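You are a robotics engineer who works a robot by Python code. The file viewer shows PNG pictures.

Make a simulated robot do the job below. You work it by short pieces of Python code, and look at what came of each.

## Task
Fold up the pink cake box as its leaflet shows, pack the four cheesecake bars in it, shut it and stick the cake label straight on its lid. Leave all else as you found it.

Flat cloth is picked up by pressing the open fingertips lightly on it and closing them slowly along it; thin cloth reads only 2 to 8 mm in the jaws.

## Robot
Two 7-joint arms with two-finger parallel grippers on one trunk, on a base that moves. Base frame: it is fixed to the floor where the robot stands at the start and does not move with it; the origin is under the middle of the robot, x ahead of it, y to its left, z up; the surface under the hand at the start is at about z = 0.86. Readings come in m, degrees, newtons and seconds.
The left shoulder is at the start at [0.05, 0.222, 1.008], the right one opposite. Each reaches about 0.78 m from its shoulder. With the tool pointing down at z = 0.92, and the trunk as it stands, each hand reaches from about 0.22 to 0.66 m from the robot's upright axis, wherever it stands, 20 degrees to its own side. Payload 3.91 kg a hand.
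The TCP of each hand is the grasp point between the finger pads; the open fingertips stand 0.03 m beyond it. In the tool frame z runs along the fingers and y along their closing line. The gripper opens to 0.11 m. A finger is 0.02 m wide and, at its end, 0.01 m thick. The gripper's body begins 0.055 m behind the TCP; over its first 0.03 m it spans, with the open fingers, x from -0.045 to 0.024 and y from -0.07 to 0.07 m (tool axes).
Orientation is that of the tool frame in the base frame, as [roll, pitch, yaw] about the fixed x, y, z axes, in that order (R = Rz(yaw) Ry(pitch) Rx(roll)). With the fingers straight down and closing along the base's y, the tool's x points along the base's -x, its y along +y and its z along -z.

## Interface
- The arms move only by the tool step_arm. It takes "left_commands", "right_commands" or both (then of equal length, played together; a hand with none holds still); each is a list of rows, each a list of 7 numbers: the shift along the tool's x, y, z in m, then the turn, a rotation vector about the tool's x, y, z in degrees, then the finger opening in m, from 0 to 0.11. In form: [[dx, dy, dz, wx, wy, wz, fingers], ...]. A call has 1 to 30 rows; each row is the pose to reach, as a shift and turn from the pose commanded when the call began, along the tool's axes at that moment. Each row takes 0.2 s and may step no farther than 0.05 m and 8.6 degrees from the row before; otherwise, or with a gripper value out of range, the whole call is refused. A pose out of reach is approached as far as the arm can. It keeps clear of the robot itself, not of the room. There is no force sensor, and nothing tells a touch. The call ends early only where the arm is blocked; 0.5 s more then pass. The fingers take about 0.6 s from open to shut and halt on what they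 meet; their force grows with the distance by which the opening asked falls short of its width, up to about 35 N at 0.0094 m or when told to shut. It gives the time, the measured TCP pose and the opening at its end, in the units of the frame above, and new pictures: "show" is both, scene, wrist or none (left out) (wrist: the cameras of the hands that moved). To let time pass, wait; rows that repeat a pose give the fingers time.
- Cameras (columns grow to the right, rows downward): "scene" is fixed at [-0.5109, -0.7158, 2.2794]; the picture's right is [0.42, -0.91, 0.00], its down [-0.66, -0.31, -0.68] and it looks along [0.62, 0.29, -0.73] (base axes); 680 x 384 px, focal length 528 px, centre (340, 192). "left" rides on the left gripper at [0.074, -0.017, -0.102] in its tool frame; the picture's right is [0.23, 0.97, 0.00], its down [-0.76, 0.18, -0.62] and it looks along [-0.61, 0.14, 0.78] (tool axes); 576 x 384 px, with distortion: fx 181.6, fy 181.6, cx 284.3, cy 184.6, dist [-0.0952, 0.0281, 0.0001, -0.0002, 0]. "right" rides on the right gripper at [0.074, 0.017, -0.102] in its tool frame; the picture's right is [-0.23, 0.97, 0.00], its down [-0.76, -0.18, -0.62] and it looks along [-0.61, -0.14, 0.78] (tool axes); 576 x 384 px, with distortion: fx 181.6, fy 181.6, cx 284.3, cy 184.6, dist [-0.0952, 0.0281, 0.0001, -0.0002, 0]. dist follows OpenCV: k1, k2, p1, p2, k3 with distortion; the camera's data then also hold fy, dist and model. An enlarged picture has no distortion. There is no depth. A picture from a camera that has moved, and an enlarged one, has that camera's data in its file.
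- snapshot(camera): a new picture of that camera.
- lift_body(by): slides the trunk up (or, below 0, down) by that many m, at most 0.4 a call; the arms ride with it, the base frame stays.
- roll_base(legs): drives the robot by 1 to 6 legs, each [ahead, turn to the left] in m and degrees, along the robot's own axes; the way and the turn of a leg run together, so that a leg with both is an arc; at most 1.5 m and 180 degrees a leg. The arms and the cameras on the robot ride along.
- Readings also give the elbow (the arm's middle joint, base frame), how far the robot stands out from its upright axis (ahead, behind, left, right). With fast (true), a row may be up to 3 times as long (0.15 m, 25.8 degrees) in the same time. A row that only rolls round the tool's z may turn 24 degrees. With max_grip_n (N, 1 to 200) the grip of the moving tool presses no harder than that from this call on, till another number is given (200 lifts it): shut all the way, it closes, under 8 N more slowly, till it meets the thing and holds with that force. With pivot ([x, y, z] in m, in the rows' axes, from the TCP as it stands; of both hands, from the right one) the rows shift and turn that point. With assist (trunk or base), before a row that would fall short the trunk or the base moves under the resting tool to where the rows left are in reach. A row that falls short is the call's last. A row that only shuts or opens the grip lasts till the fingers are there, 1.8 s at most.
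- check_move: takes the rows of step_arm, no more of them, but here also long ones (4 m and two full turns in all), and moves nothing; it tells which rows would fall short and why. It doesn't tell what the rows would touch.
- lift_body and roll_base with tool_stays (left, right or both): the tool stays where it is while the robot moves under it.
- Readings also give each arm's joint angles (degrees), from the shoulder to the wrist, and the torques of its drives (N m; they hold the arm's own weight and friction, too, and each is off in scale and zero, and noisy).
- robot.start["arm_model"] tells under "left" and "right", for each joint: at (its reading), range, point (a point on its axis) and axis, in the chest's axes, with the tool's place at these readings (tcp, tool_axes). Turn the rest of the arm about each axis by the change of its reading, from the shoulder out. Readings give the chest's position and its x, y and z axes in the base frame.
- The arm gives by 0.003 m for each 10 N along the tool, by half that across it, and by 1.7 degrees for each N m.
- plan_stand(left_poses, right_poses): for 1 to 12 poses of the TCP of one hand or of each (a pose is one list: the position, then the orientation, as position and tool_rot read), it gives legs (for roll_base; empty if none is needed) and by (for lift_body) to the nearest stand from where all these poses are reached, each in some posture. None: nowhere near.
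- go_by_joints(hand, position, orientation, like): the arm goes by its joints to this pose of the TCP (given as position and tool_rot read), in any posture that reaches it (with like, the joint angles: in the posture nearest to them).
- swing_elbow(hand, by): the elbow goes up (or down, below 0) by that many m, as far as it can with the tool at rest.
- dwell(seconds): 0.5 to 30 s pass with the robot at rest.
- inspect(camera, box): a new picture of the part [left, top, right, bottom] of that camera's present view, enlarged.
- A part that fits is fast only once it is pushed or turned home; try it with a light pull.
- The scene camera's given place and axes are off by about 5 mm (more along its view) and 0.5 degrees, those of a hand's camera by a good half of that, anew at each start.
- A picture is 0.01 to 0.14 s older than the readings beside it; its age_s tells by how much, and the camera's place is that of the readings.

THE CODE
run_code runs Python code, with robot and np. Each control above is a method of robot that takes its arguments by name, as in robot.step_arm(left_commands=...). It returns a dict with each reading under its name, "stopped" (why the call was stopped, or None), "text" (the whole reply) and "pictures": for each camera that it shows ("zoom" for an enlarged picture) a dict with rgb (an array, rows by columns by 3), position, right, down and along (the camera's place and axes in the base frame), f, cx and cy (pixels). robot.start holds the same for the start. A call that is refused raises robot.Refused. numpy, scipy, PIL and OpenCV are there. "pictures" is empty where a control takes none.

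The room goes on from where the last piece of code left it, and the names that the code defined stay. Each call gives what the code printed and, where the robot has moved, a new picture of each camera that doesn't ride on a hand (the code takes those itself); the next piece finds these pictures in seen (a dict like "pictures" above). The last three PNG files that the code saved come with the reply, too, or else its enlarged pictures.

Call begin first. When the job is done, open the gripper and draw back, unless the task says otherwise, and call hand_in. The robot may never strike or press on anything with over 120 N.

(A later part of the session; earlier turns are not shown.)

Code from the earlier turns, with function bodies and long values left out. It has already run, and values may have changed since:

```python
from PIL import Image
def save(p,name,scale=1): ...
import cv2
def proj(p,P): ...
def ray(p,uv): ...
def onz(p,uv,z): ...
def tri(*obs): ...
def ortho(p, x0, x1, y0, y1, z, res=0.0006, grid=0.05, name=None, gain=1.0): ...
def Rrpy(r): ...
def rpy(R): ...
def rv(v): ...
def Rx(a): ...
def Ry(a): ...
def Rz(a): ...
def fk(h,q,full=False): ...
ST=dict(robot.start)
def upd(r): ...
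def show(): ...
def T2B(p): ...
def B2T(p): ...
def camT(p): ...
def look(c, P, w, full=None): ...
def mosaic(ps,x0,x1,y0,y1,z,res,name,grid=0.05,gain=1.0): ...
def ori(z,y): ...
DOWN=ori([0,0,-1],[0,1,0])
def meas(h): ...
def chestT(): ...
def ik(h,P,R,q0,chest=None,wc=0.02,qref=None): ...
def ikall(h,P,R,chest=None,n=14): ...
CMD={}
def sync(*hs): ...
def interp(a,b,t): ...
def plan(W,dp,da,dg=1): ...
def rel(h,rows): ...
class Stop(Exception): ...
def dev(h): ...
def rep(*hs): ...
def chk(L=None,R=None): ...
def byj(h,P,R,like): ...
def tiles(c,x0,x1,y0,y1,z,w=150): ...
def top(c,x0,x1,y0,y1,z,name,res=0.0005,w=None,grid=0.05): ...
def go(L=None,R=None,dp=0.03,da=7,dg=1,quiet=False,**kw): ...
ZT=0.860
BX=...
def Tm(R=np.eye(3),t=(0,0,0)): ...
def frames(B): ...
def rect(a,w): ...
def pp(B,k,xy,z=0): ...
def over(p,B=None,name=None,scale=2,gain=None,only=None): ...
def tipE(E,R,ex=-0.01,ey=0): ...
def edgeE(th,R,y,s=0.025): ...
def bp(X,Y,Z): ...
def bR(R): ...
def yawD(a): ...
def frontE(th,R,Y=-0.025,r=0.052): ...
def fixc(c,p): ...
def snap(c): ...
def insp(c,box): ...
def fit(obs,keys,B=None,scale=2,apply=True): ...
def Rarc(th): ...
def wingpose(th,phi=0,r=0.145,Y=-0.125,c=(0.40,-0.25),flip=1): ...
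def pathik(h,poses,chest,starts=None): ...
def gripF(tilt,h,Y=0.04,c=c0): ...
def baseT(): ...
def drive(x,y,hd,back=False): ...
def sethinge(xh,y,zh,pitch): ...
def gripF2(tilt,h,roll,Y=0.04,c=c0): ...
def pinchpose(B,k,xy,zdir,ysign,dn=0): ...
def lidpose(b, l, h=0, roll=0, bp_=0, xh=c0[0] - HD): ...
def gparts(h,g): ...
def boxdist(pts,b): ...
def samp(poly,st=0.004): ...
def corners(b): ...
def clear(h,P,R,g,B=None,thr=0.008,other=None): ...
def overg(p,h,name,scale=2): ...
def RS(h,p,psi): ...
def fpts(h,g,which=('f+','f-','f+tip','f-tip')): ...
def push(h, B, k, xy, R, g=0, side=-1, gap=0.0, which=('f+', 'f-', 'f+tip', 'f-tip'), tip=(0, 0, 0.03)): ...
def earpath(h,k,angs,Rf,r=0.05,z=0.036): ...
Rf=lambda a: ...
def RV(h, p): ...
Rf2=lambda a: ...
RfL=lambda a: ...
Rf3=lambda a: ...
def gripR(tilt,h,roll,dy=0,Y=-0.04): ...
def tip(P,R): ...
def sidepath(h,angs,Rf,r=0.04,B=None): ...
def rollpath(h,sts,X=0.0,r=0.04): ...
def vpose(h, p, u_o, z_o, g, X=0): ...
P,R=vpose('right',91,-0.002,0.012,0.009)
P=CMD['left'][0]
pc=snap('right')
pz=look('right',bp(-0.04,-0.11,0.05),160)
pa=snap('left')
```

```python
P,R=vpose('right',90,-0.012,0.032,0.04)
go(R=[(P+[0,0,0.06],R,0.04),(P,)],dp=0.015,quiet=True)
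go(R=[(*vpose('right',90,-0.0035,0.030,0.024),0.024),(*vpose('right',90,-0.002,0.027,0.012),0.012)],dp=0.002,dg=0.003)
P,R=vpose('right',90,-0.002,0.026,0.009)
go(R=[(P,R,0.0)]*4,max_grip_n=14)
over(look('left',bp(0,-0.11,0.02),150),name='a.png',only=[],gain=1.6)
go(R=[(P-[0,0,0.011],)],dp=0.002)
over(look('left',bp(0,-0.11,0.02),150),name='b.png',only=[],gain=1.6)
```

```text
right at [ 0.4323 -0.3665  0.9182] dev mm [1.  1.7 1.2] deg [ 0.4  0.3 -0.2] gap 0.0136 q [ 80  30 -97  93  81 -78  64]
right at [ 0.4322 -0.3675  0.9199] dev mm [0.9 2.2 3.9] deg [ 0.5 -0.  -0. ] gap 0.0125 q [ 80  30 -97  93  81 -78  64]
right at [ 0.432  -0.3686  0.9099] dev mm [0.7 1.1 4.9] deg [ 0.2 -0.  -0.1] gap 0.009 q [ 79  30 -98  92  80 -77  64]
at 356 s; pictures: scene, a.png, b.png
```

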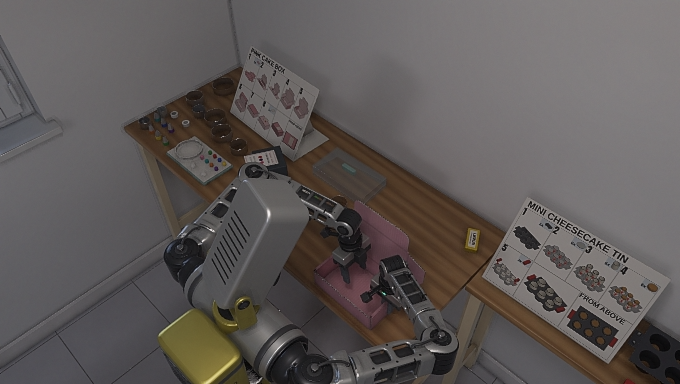

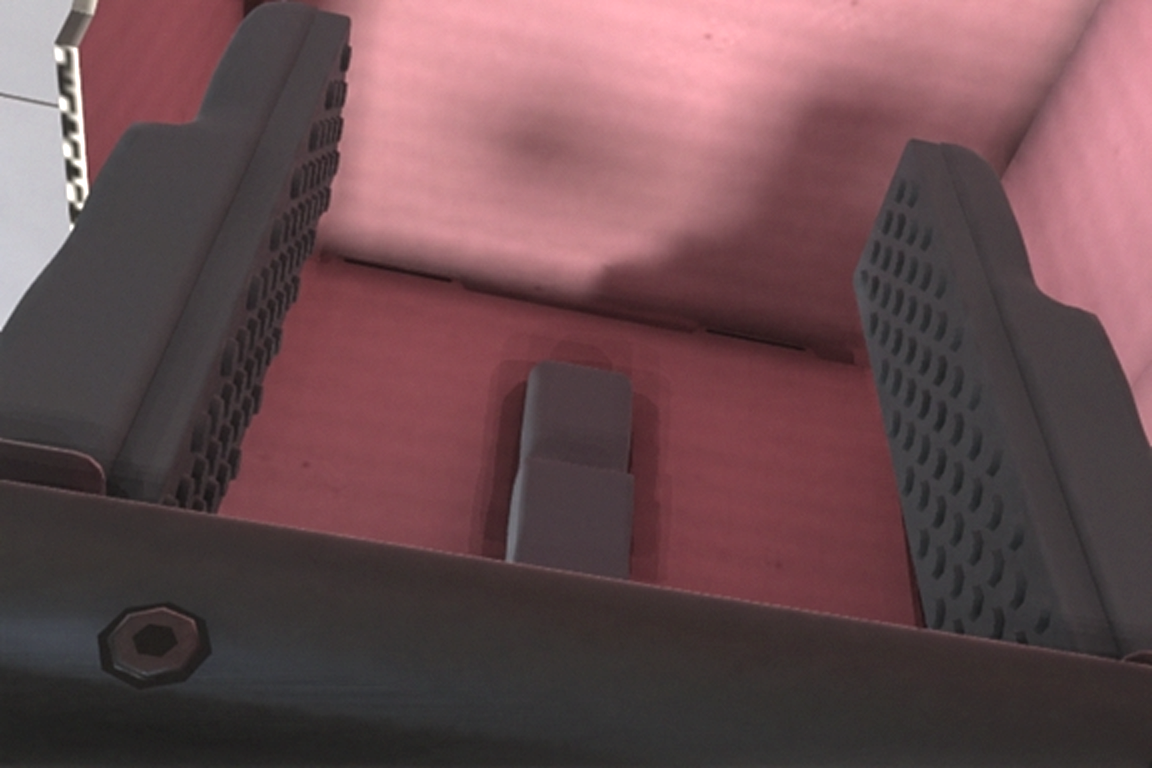

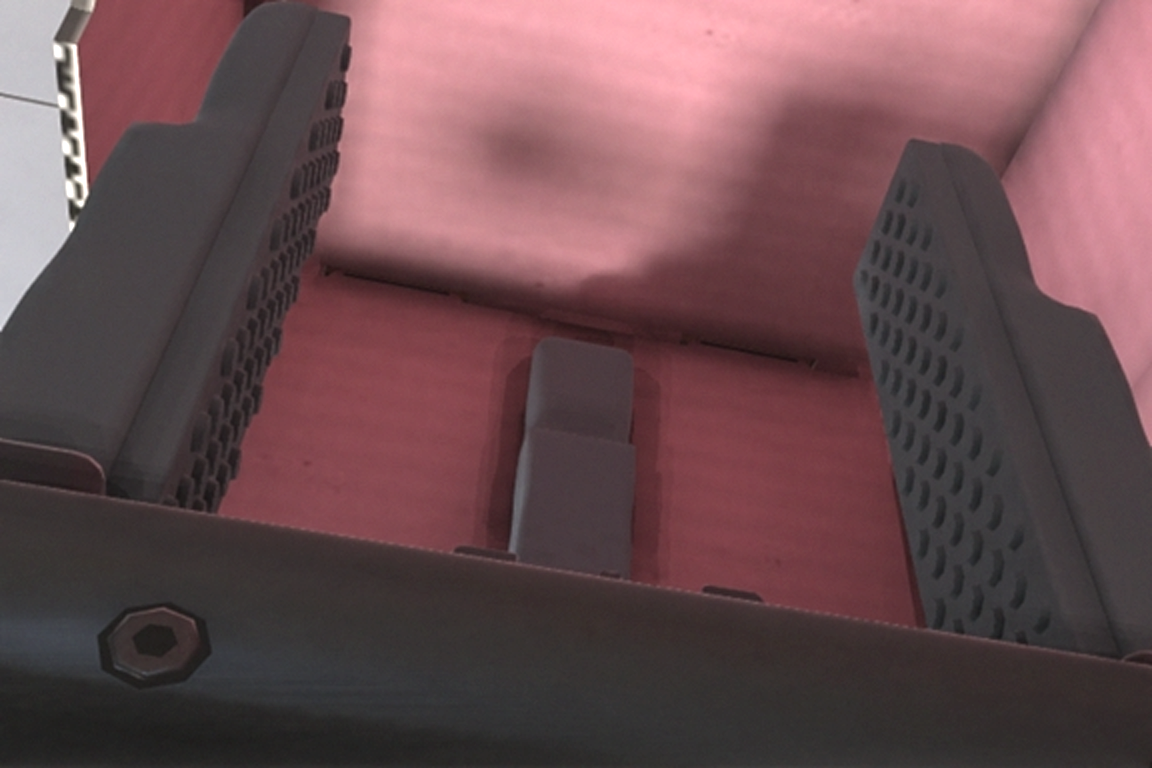

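```python
over(look('left',bp(0.035,-0.11,0.003),60),name='a.png',only=[],gain=2.0)
go(R=[(None,None,0.0)]*3,max_grip_n=22)
go(R=[(P-[0,0,0.019],)],dp=0.002)
over(look('left',bp(0.035,-0.11,0.003),60),name='b.png',only=[],gain=2.0)
```

```text
right at [ 0.4321 -0.3685  0.9099] dev mm [0.8 1.2 4.9] deg [ 0.2 -0.  -0.1] gap 0.0091 q [ 79  30 -98  92  80 -77  64]
right at [ 0.4327 -0.3678  0.9096] dev mm [ 1.4  1.9 12.6] deg [ 0.1 -0.2 -0.1] gap 0.0094 q [ 79  30 -98  92  80 -77  64]
at 358 s; pictures: scene, a.png, b.png
```

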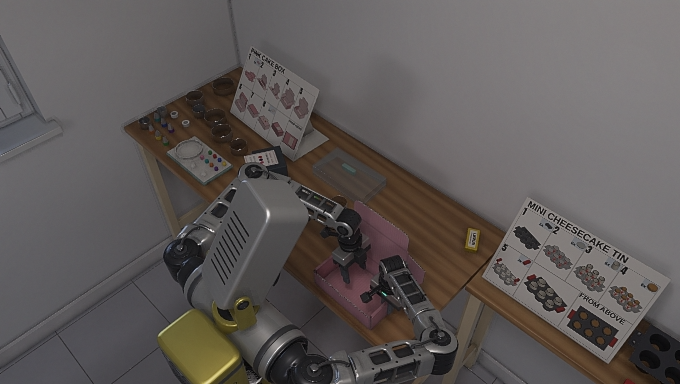

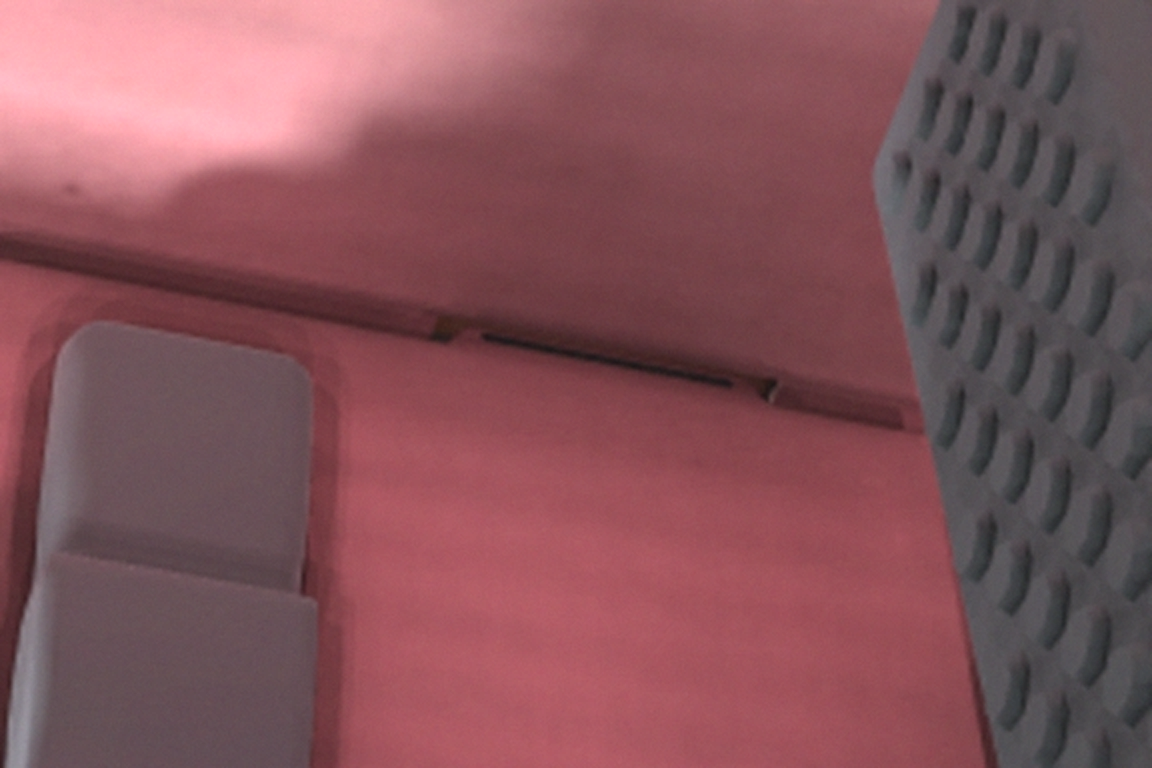

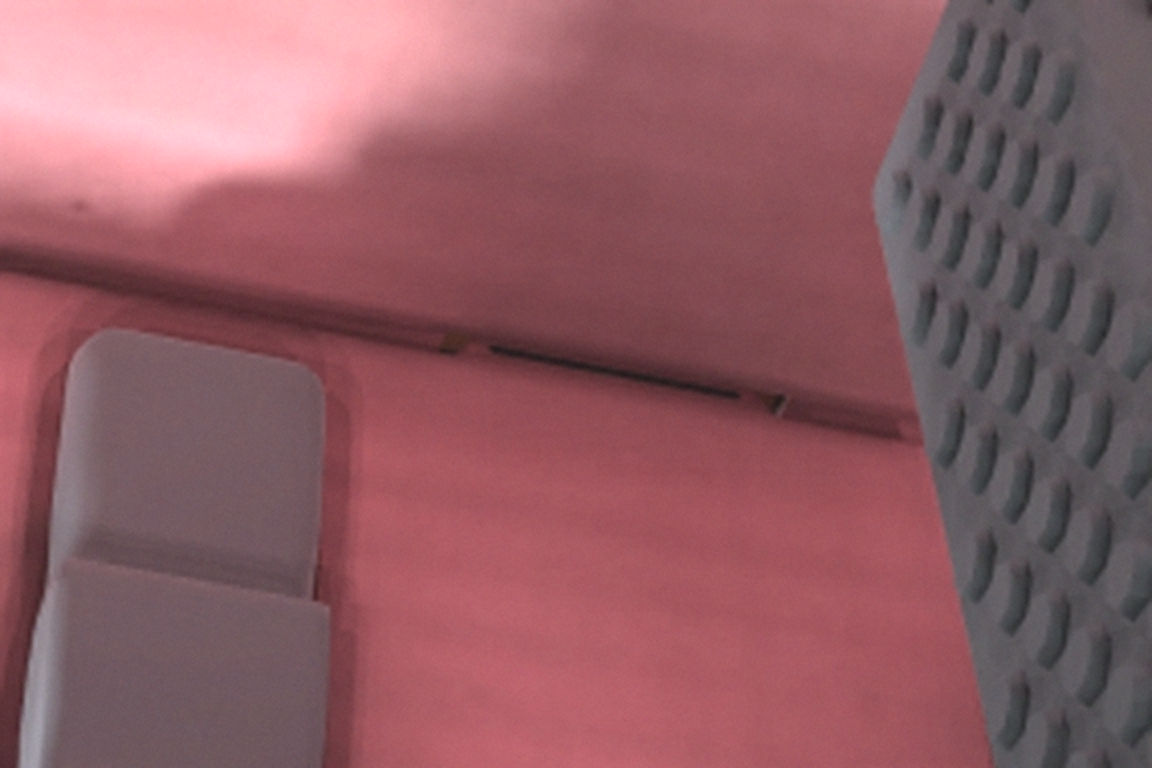

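```python
go(R=[(P-[0,0,0.017],None,0.0)]*3,max_grip_n=14)
go(R=[(None,None,0.0)]*3,max_grip_n=7)
over(look('left',bp(0.035,-0.11,0.003),60),name='a.png',only=[],gain=2.0)
go(R=[(None,None,0.04)],dg=0.004,max_grip_n=200)
over(look('left',bp(0.035,-0.11,0.003),60),name='b.png',only=[],gain=2.0)
```

```text
right at [ 0.4339 -0.3692  0.908 ] dev mm [2.6 0.5 9. ] deg [-0.2 -0.4 -0.2] gap 0.0094 q [ 79  30 -98  92  79 -77  65]
right at [ 0.4324 -0.3677  0.904 ] dev mm [1.1 2.  5. ] deg [-0.  -0.2 -0.1] gap 0.0092 q [ 78  30 -98  92  79 -77  64]
right at [ 0.4312 -0.3686  0.8985] dev mm [-0.1  1.1 -0.5] deg [-0.1  0.  -0.1] gap 0.0403 q [ 78  30 -98  92  79 -77  64]
at 362 s; pictures: scene, a.png, b.png
```

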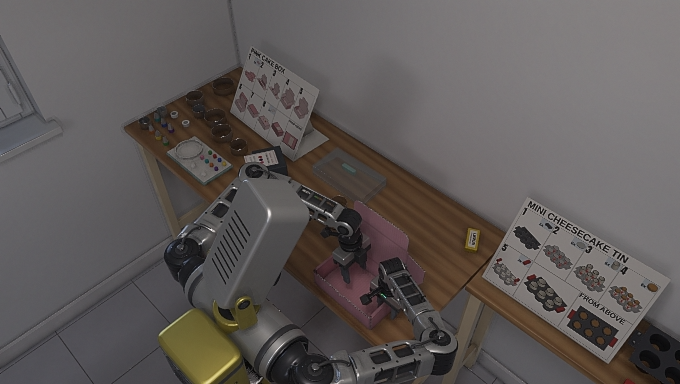

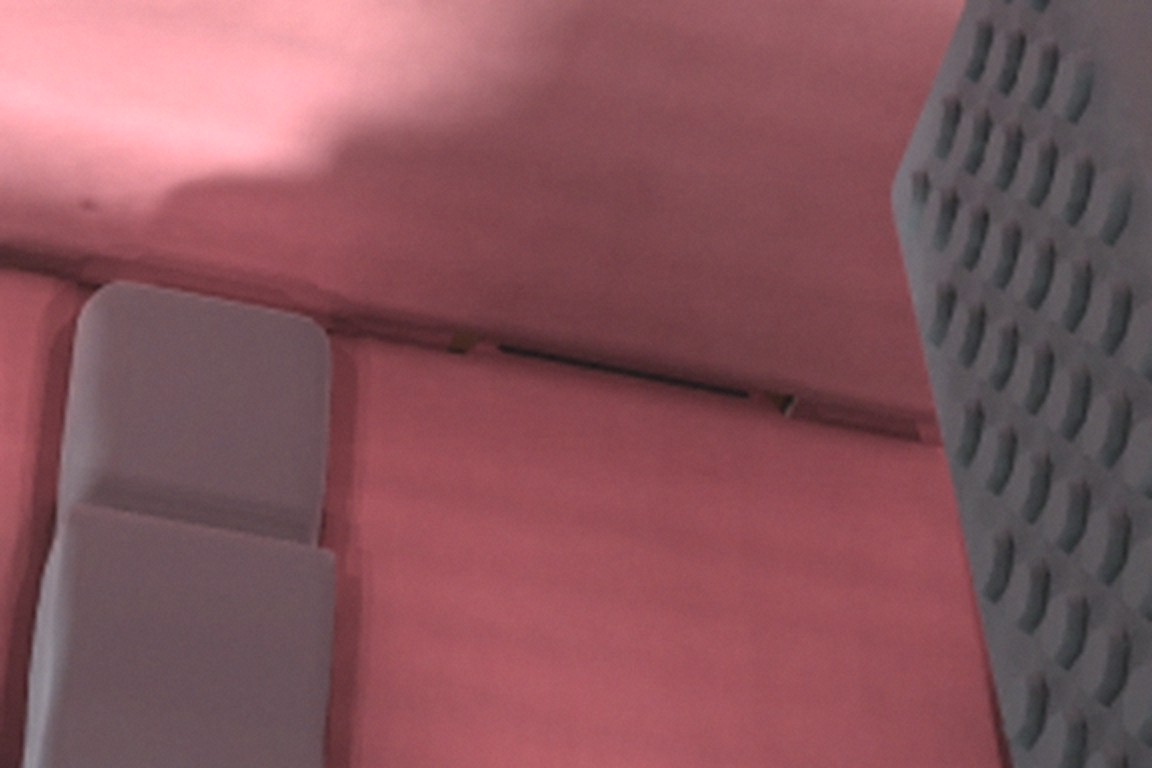

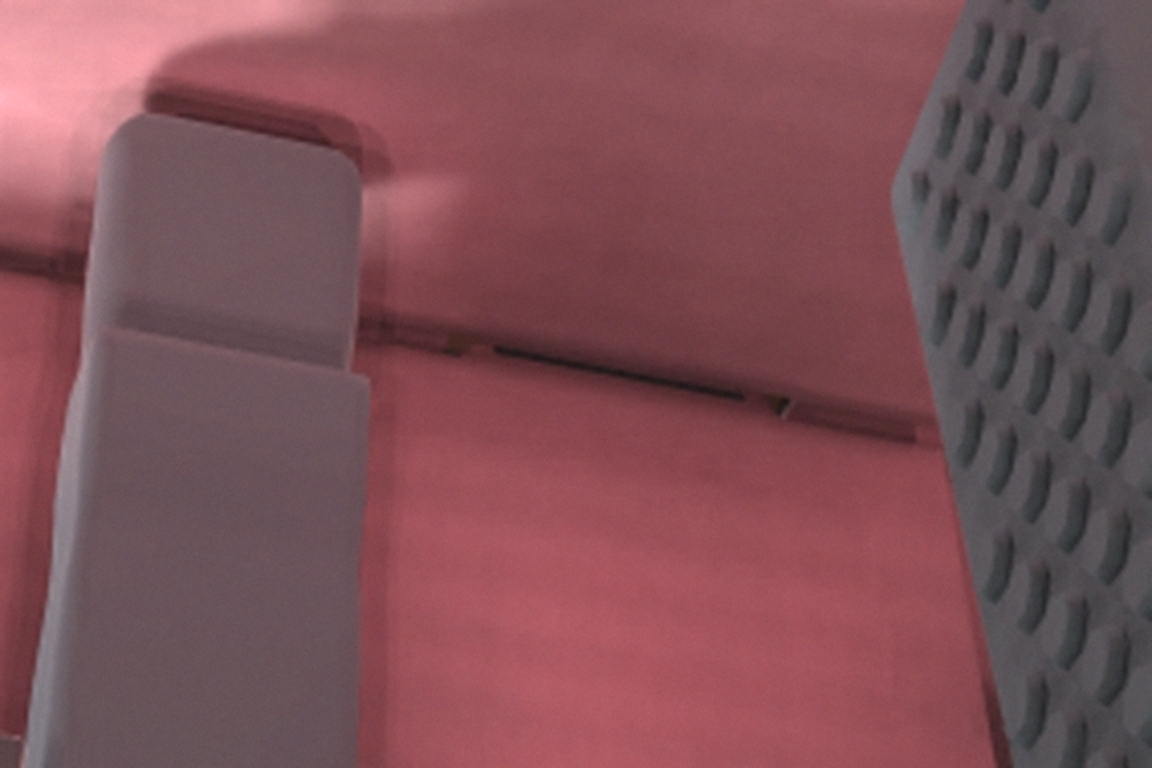

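```python
go(R=[(bp(0,-0.114,0.13),)],dp=0.015,quiet=True)
go(R=[(bp(0,-0.110,0.13),None,0.0),(bp(0,-0.110,0.114),)],quiet=True)
for z in (0.110,0.107,0.104,0.101,0.098):
    go(R=[(bp(0,-0.110,z),)],quiet=True);print(z,round(meas('right')[0][2]-ZT-0.03,4),dev('right')[0])
over(look('left',bp(0.035,-0.11,0.003),60),name='a.png',only=[],gain=2.0)
go(R=[(bp(0,-0.110,0.125),)],quiet=True)
over(look('left',bp(0.035,-0.11,0.003),60),name='b.png',only=[],gain=2.0)
over(look('right',bp(0.0,0.11,0.003),100),name='c.png',only=[],gain=2.0)
```

```text
0.11 0.0788 [ 1.   0.9 -1.2]
0.107 0.0779 [-0.8  1.8  0.9]
0.104 0.0753 [-0.4  2.6  1.3]
0.101 0.0752 [-0.4  2.7  4.2]
0.098 0.0748 [-0.3  2.8  6.8]
at 368 s; pictures: scene, a.png, b.png, c.png
```

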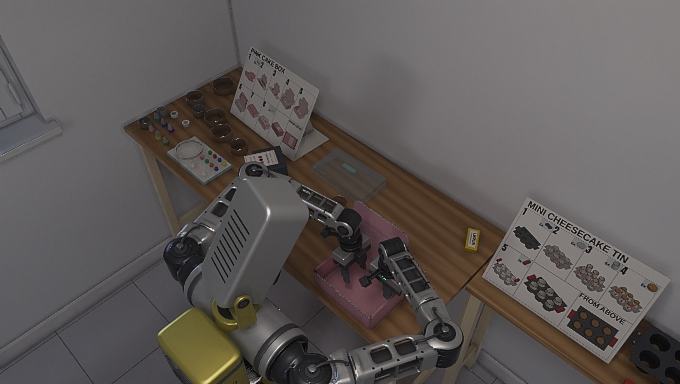

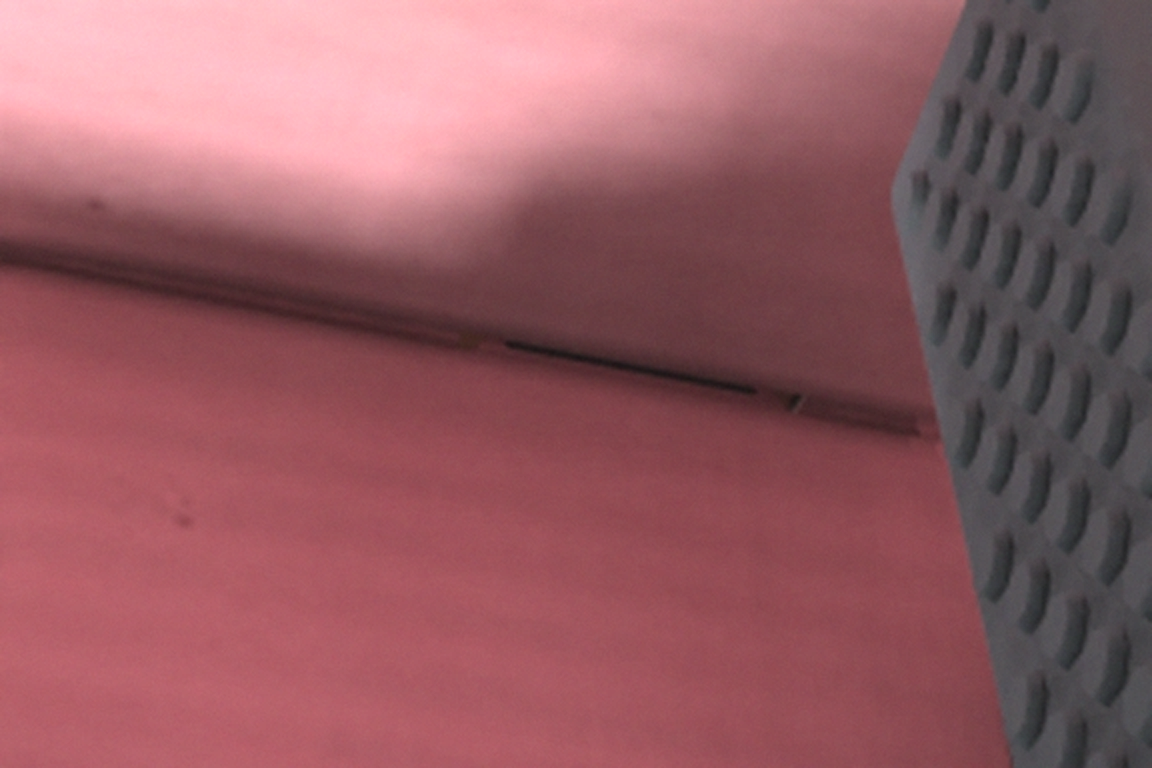

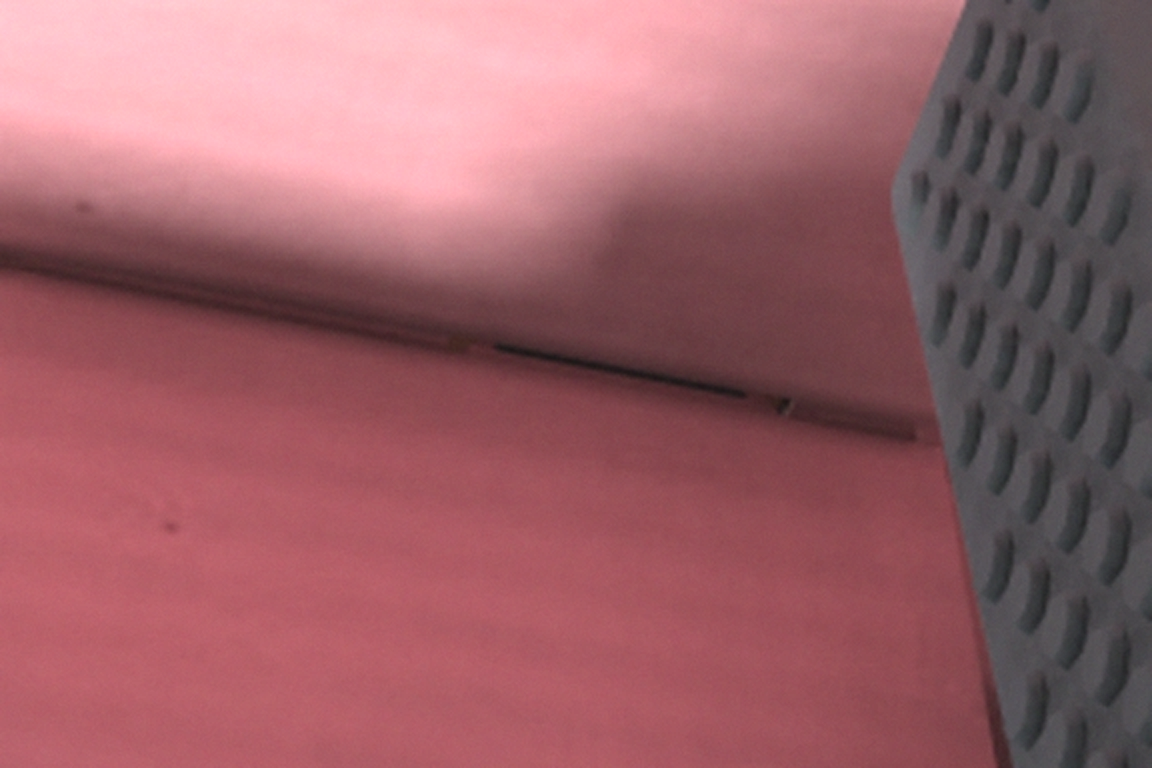

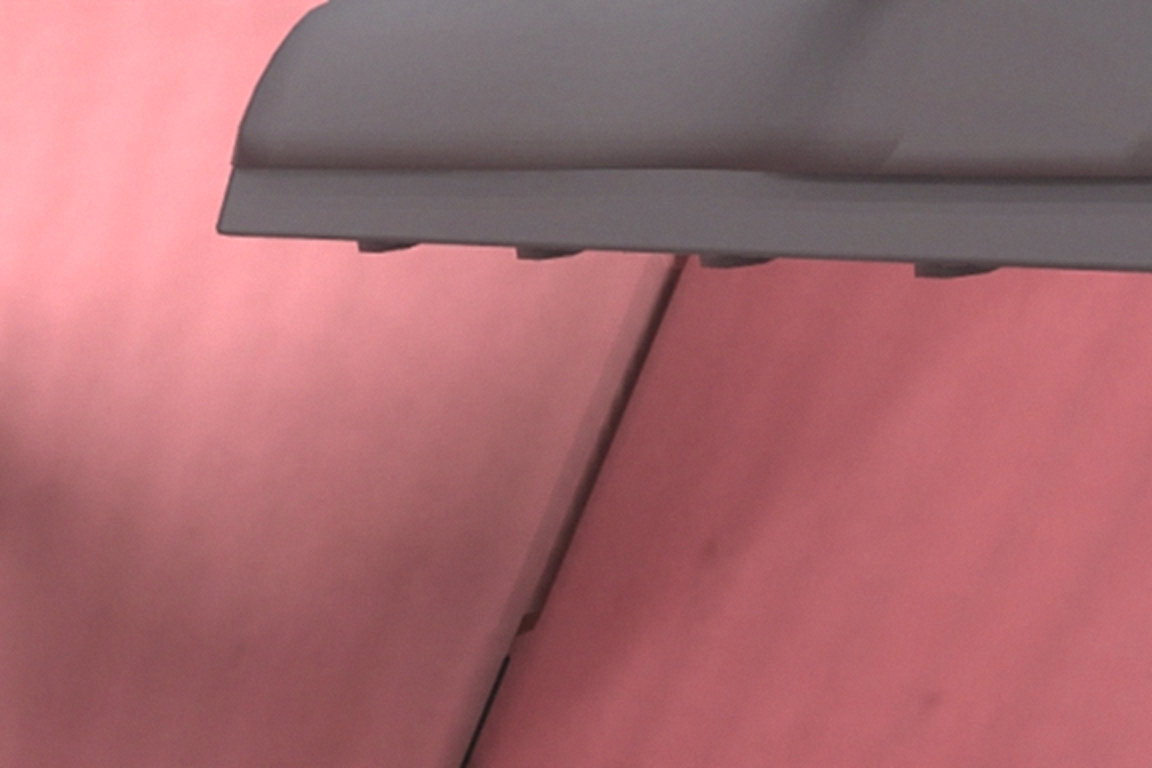

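```python
go(R=[(bp(-0.02,-0.12,0.16),),([0.30,-0.52,1.05],)],quiet=True)
go(L=[(bp(-0.03,0.06,0.14),),(bp(-0.015,0.110,0.135),yawD(0),0.0),(bp(0,0.110,0.114),)],quiet=True)
for z in (0.108,0.104,0.100):
    go(L=[(bp(0,0.110,z),)],quiet=True);print(z,round(meas('left')[0][2]-ZT-0.03,4),dev('left')[0])
go(L=[(bp(0,0.110,0.13),),([0.40,0.0,1.03],None,0.11),([0.45,0.18,1.08],)])
TB=top('left',0.32,0.75,0.0,0.5,0.884,'a.png',res=0.0004)
save(snap('left'),'b.png',2)
```

```text
0.108 0.0779 [ 1.4  0.2 -0.1]
0.104 0.0756 [0.8 1.1 1.6]
0.1 0.0758 [ 0.9 -0.5  5.8]
left at [0.4505 0.1804 1.0778] dev mm [ 0.5  0.4 -2.2] deg [-0.4 -0.   0. ] gap 0.1097 q [ 106   65 -105   79   97  -90   13]
at 378 s; pictures: scene, a.png, b.png
```

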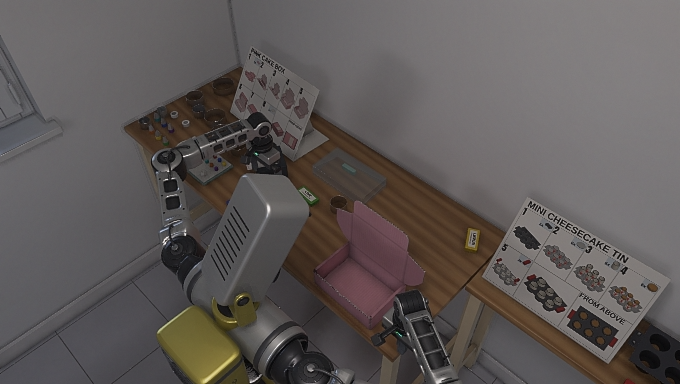

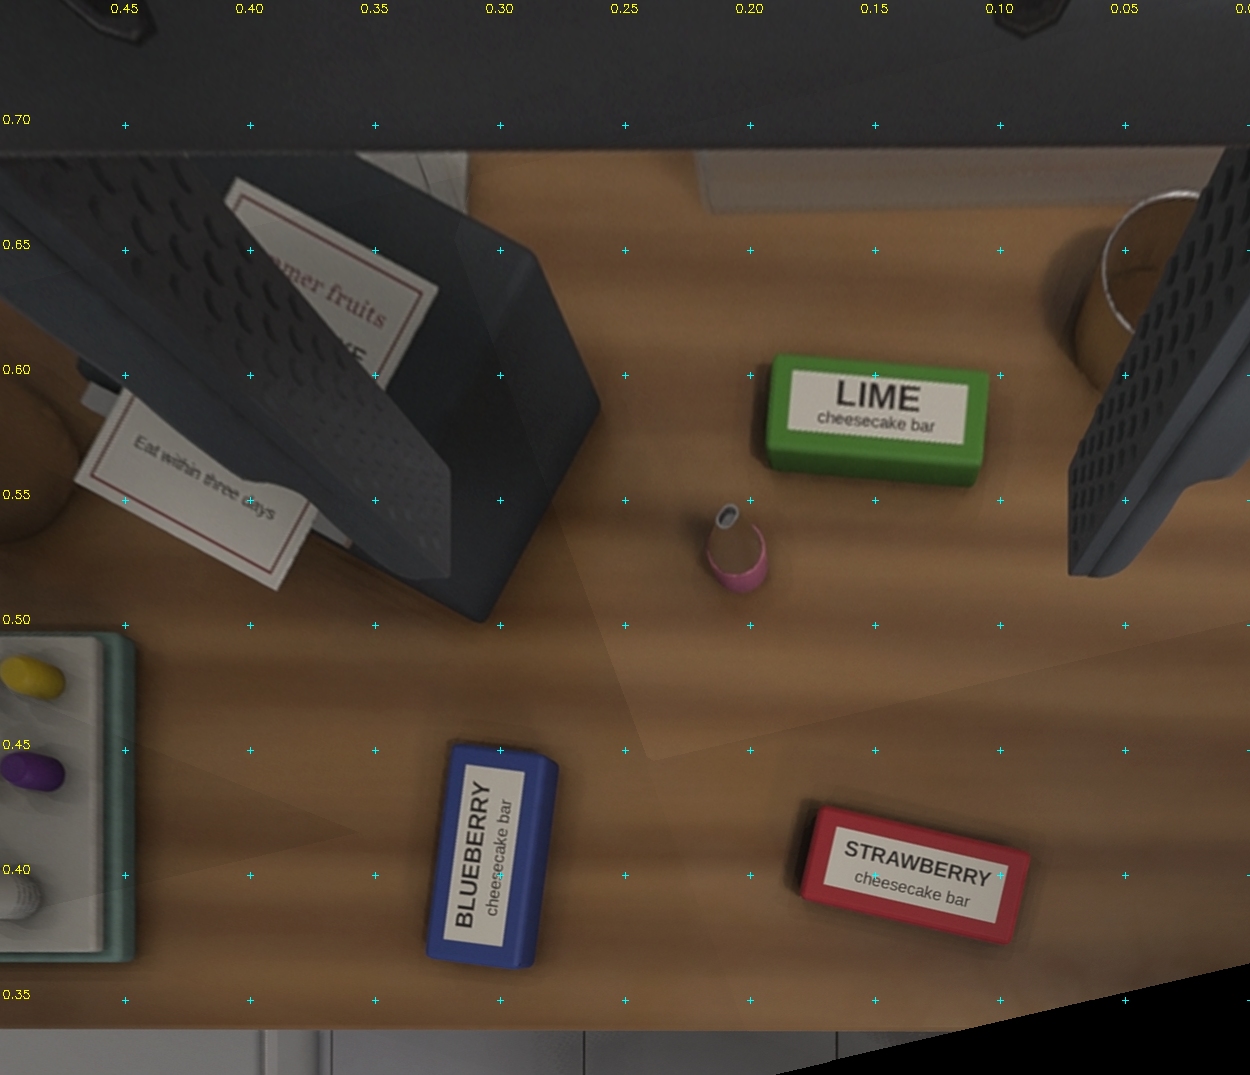

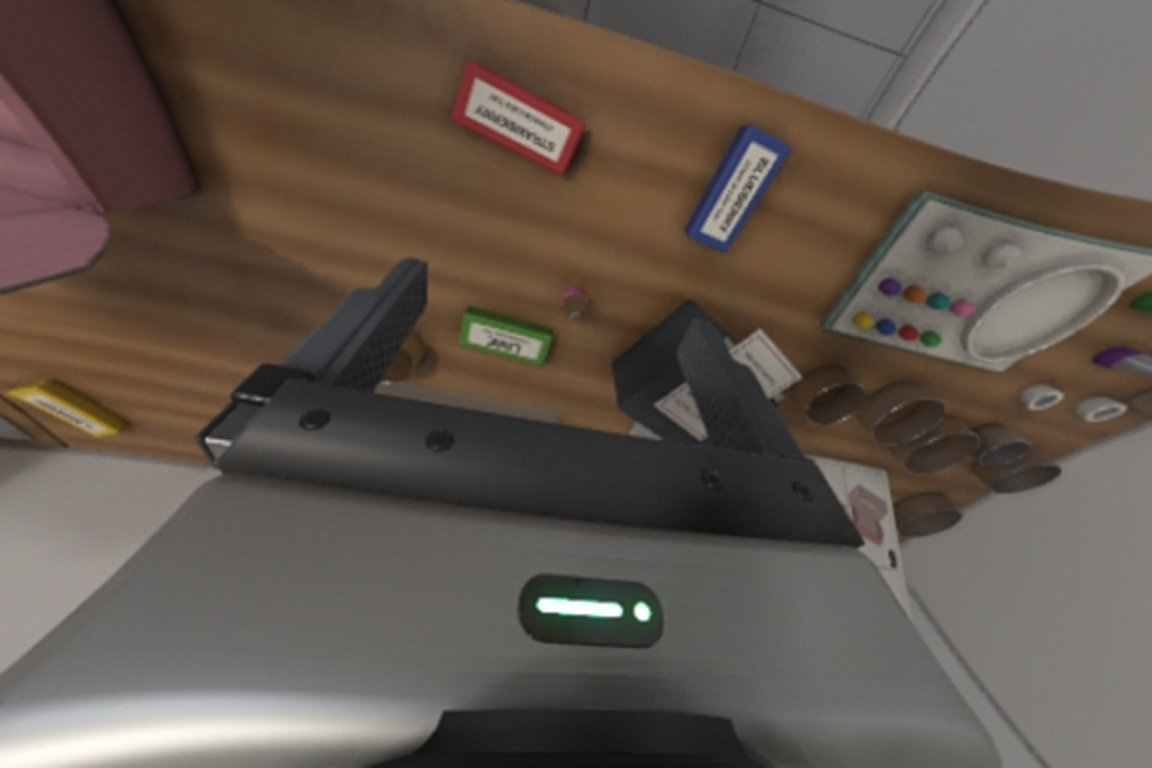

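```python
go(R=[([0.24,-0.58,0.98],Rz(-20)@RS('right',40,0)@Rz(0),0.11)])
p=snap('right');im=over(p,only=[]).copy()
bx,by,_=baseT()
for d in(0.1,0.15,0.2,0.25,0.3):
    P=np.array([[bx+d,by,z] for z in np.linspace(0.0,1.3,27)]);uv=((proj(p,P)+.5)*2).astype(int)
    for i in range(26):
        if np.abs(uv[i:i+2]).max()<3000: cv2.line(im,tuple(uv[i].tolist()),tuple(uv[i+1].tolist()),(0,255,0),1)
    cv2.putText(im,str(d),tuple(uv[17].tolist()),0,0.5,(255,255,0),1)
Image.fromarray(im).save('a.png')
```

```text
right at [ 0.2421 -0.5781  0.9807] dev mm [2.1 1.9 0.7] deg [ 0.2  0.3 -0.3] gap 0.1095 q [  74  110 -108  124  137  -44   87]
at 382 s; pictures: scene, a.png
```

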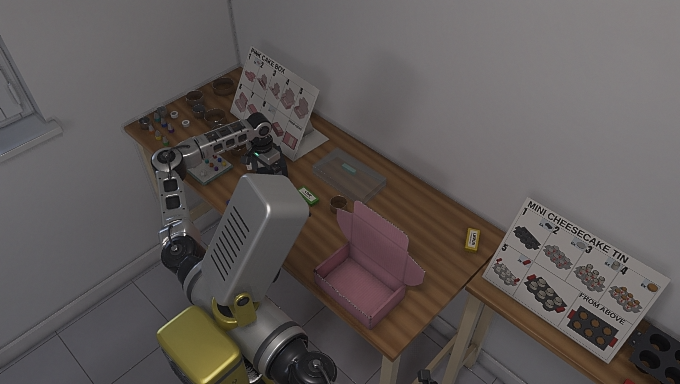

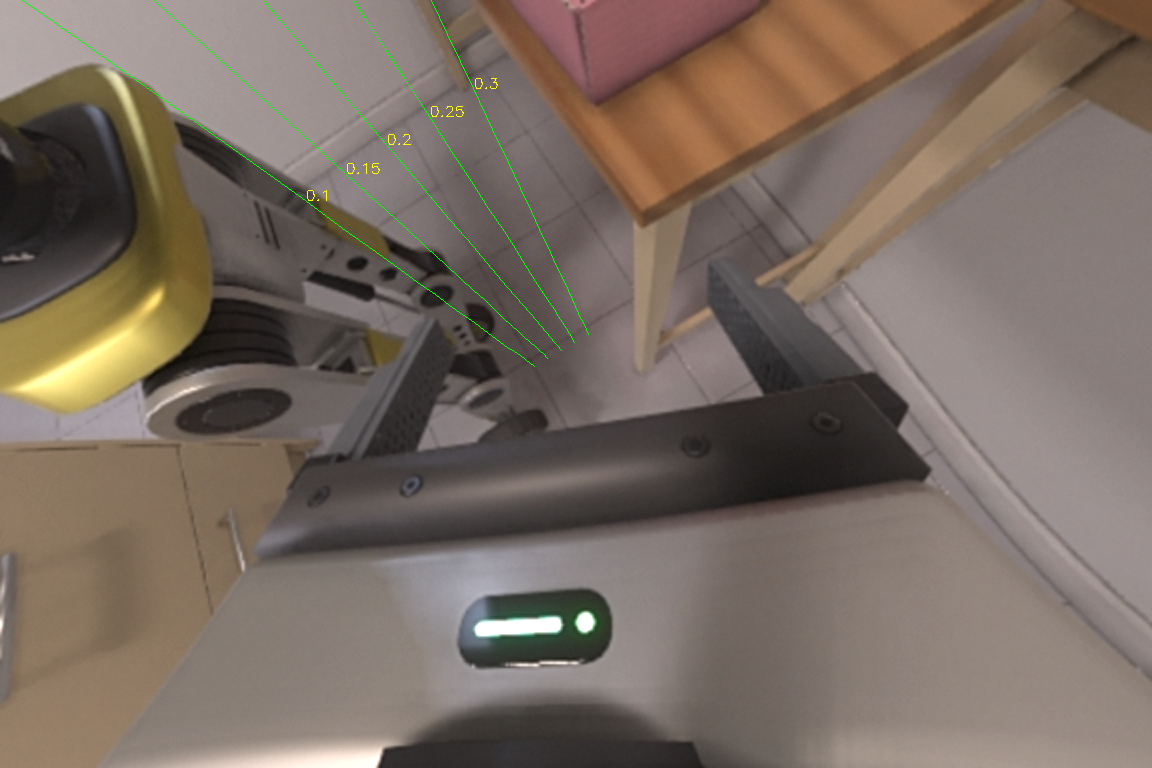

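```python
go(R=[([0.28,-0.58,1.05],RV('right',80),0.11)],L=[([0.40,0.15,1.05],)],quiet=True)
upd(robot.roll_base(legs=[[0.10,0]]));sync();print(baseT(),ST['stopped'])
BARS={'straw':([0.4008,0.1335],Rz(-12.8)@DOWN),'lime':([0.5908,0.1486],Rz(-3.8)@DOWN),'blue':([0.4085,0.3088],Rz(-7.2)@yawD(90))}
ZG=0.8945
def barover(h,xy,R,name):
    p=snap(h);z=look(h,[xy[0],xy[1],0.879],260,full=p);im=over(z,only=[]).copy()
    P=np.array([np.array([xy[0],xy[1],0.879])+R@[a*0.0185,b*0.0425,0] for a,b in((1,1),(1,-1),(-1,-1),(-1,1))])
    cv2.polylines(im,[((proj(z,P)+.5)*2-.5).round().astype(np.int32)],True,(0,255,255),1,cv2.LINE_AA);Image.fromarray(im).save(name)
xy,R=BARS['straw']
go(L=[([*xy,0.95],R,0.108)])
barover('left',xy,R,'a.png')
for k,(xy,R) in BARS.items(): chk(L=[([*xy,0.96],R),([*xy,ZG],R),([*xy,1.0],R),(bp(-0.03,0,0.15),yawD(90)),(bp(0,0,0.04),yawD(90))])
```

```text
(np.float64(0.07912721571615047), np.float64(-0.25985590955952836), -0.05000000000000071) None
left at [0.3992 0.1331 0.9496] dev mm [-1.6 -0.4 -0.4] deg [0.3 0.  0.1] gap 0.1097 q [  94   88 -113  119   80  -74   19]
every row is in reach
every row is in reach
every row is in reach
at 389 s; pictures: scene, a.png
```

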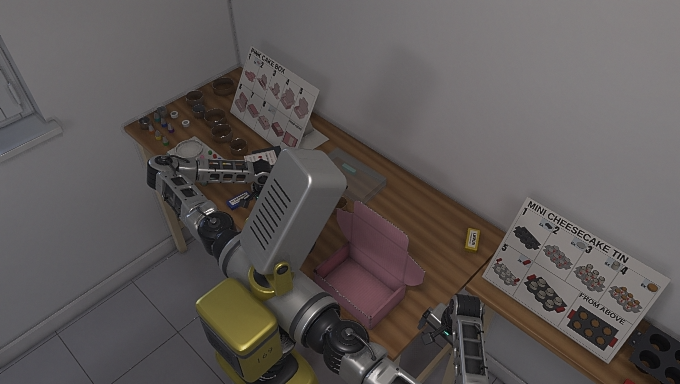

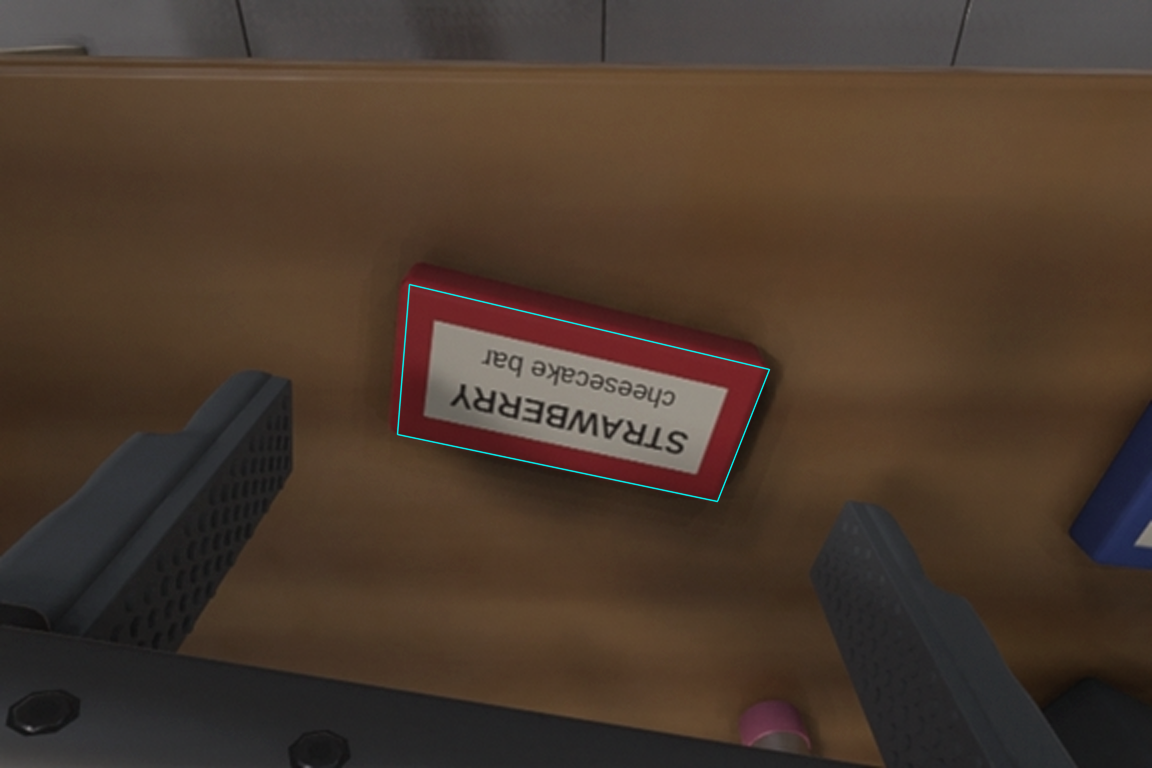

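```python
def pick(h,xy,R):
    go(**{h[0].upper():[([*xy,0.925],R,0.106),([*xy,ZG],)]},dp=0.012,quiet=True)
    go(**{h[0].upper():[(None,None,0.07)]*2},dg=0.008,max_grip_n=12)
    go(**{h[0].upper():[([*xy,0.92],),([*xy,1.0],)]},dp=0.015)
pick('left',*BARS['straw'])
go(L=[([0.39,-0.05,1.0],yawD(90)),(bp(-0.02,-0.0215,0.135),bR(yawD(90)))],dp=0.025)
over(snap('left'),name='a.png');over(look('scene',[0.45,-0.26,0.93],160),name='b.png')
```

```text
left at [0.4    0.1339 0.8936] dev mm [-0.8  0.4 -0.9] deg [ 0.   0.5 -0.1] gap 0.0897 q [  87   84 -117  114   77  -63   20]
left at [0.3998 0.1338 0.9995] dev mm [-1.   0.3 -0.5] deg [-0.   0.3 -0.2] gap 0.0897 q [  96   91 -104  121   86  -83   18]
left at [ 0.4098 -0.2768  0.9951] dev mm [-1.7 -0.1  0.1] deg [0.2 0.1 0.2] gap 0.0897 q [  94   12 -103  109   90  -77    7]
at 400 s; pictures: scene, a.png, b.png
```

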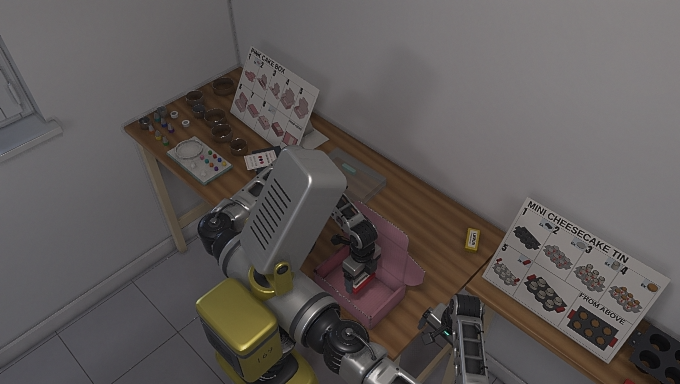

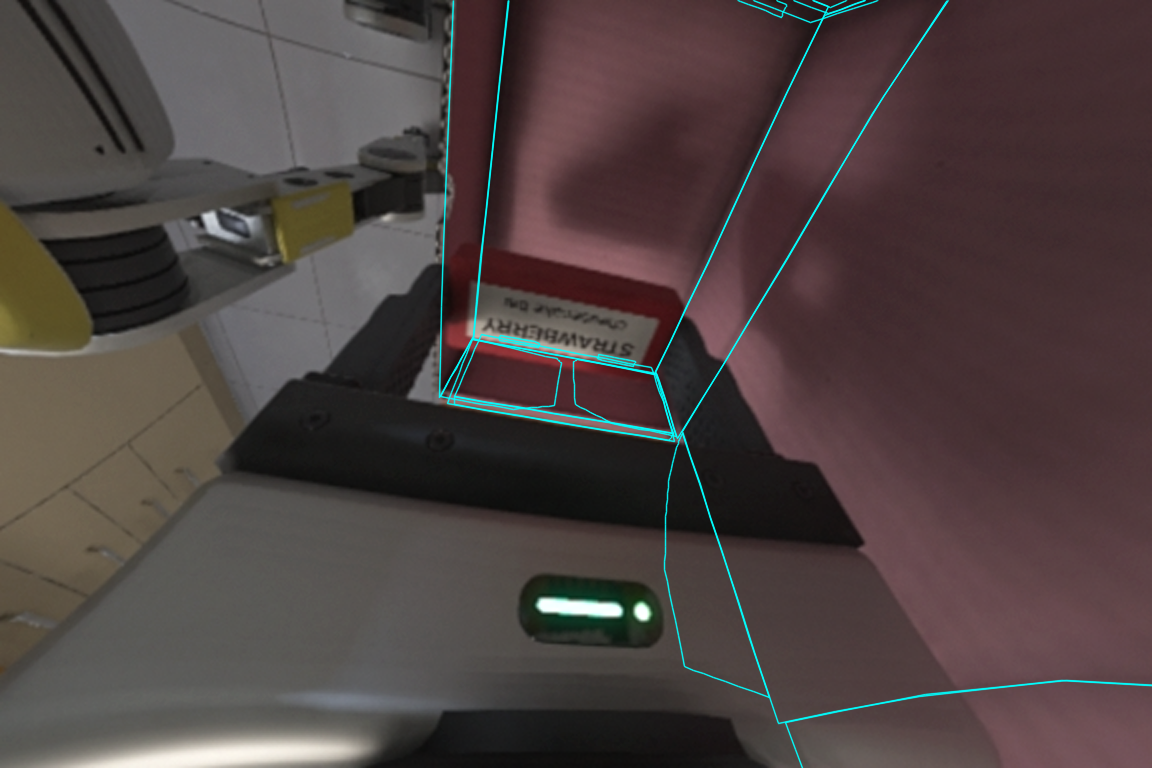

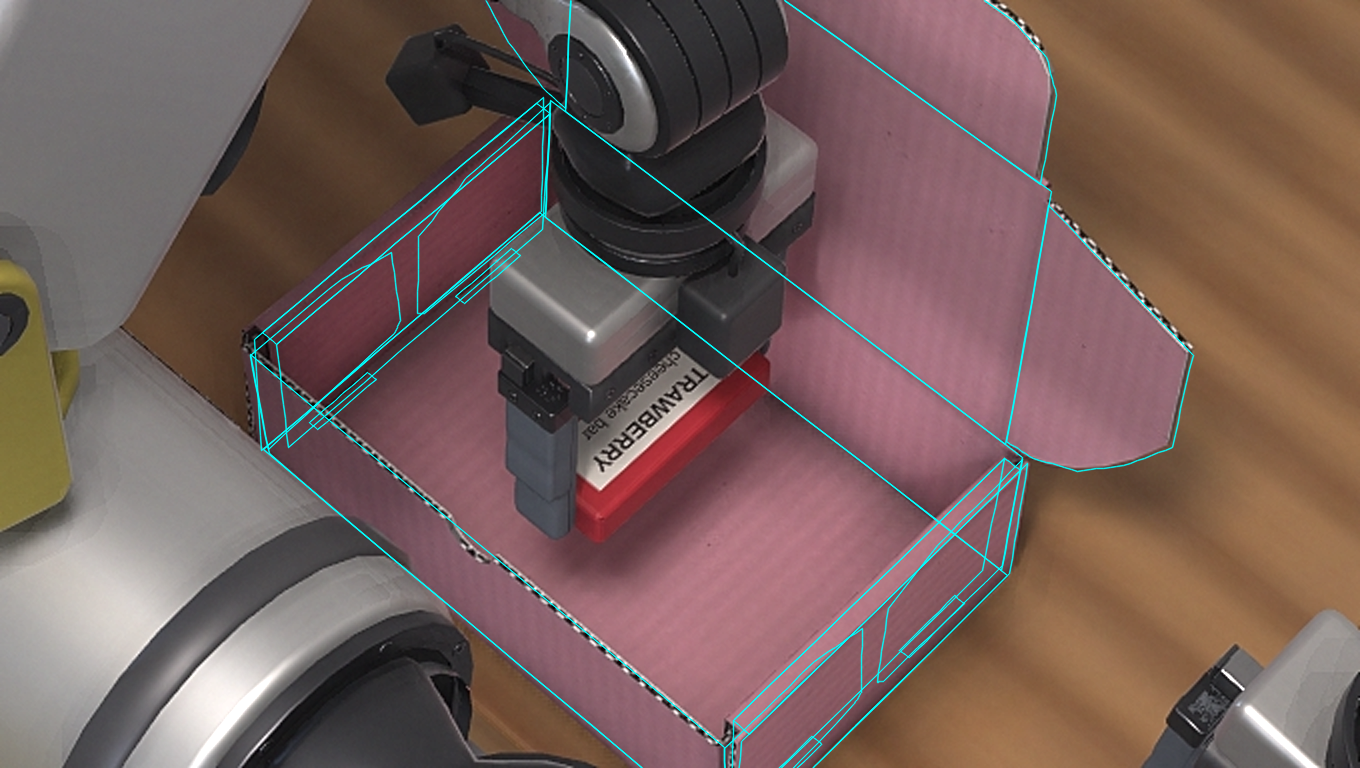

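```python
BX.update(y=-0.254)
def place(h,Y,R):
    K=h[0].upper()
    go(**{K:[(bp(-0.003,Y,0.125),bR(R)),(bp(-0.002,Y,0.05),)]},dp=0.012,quiet=True)
    go(**{K:[(bp(-0.002,Y,ZG-ZT+0.003),)]},dp=0.004)
    go(**{K:[(None,None,0.099)]*3},quiet=True)
    go(**{K:[(bp(-0.003,Y,0.125),),(bp(-0.03,Y,0.145),)]},dp=0.015,quiet=True)
place('left',-0.0215,yawD(90))
over(snap('left'),name='a.png')
xy,R=BARS['lime']
go(L=[([0.39,-0.05,1.01],),([0.45,0.12,1.01],R,0.106),([*xy,0.96],R)],dp=0.03)
barover('left',xy,R,'b.png')
```

```text
left at [ 0.4268 -0.2745  0.8966] dev mm [-2.7  1.  -0.9] deg [ 0.1 -0.   0.1] gap 0.0897 q [  83   10 -110  100   79  -70    3]
left at [0.5898 0.1479 0.9593] dev mm [-1.  -0.7 -0.7] deg [-0.1  0.  -0.1] gap 0.1065 q [  87   55 -101   70   93  -76   10]
at 413 s; pictures: scene, a.png, b.png
```

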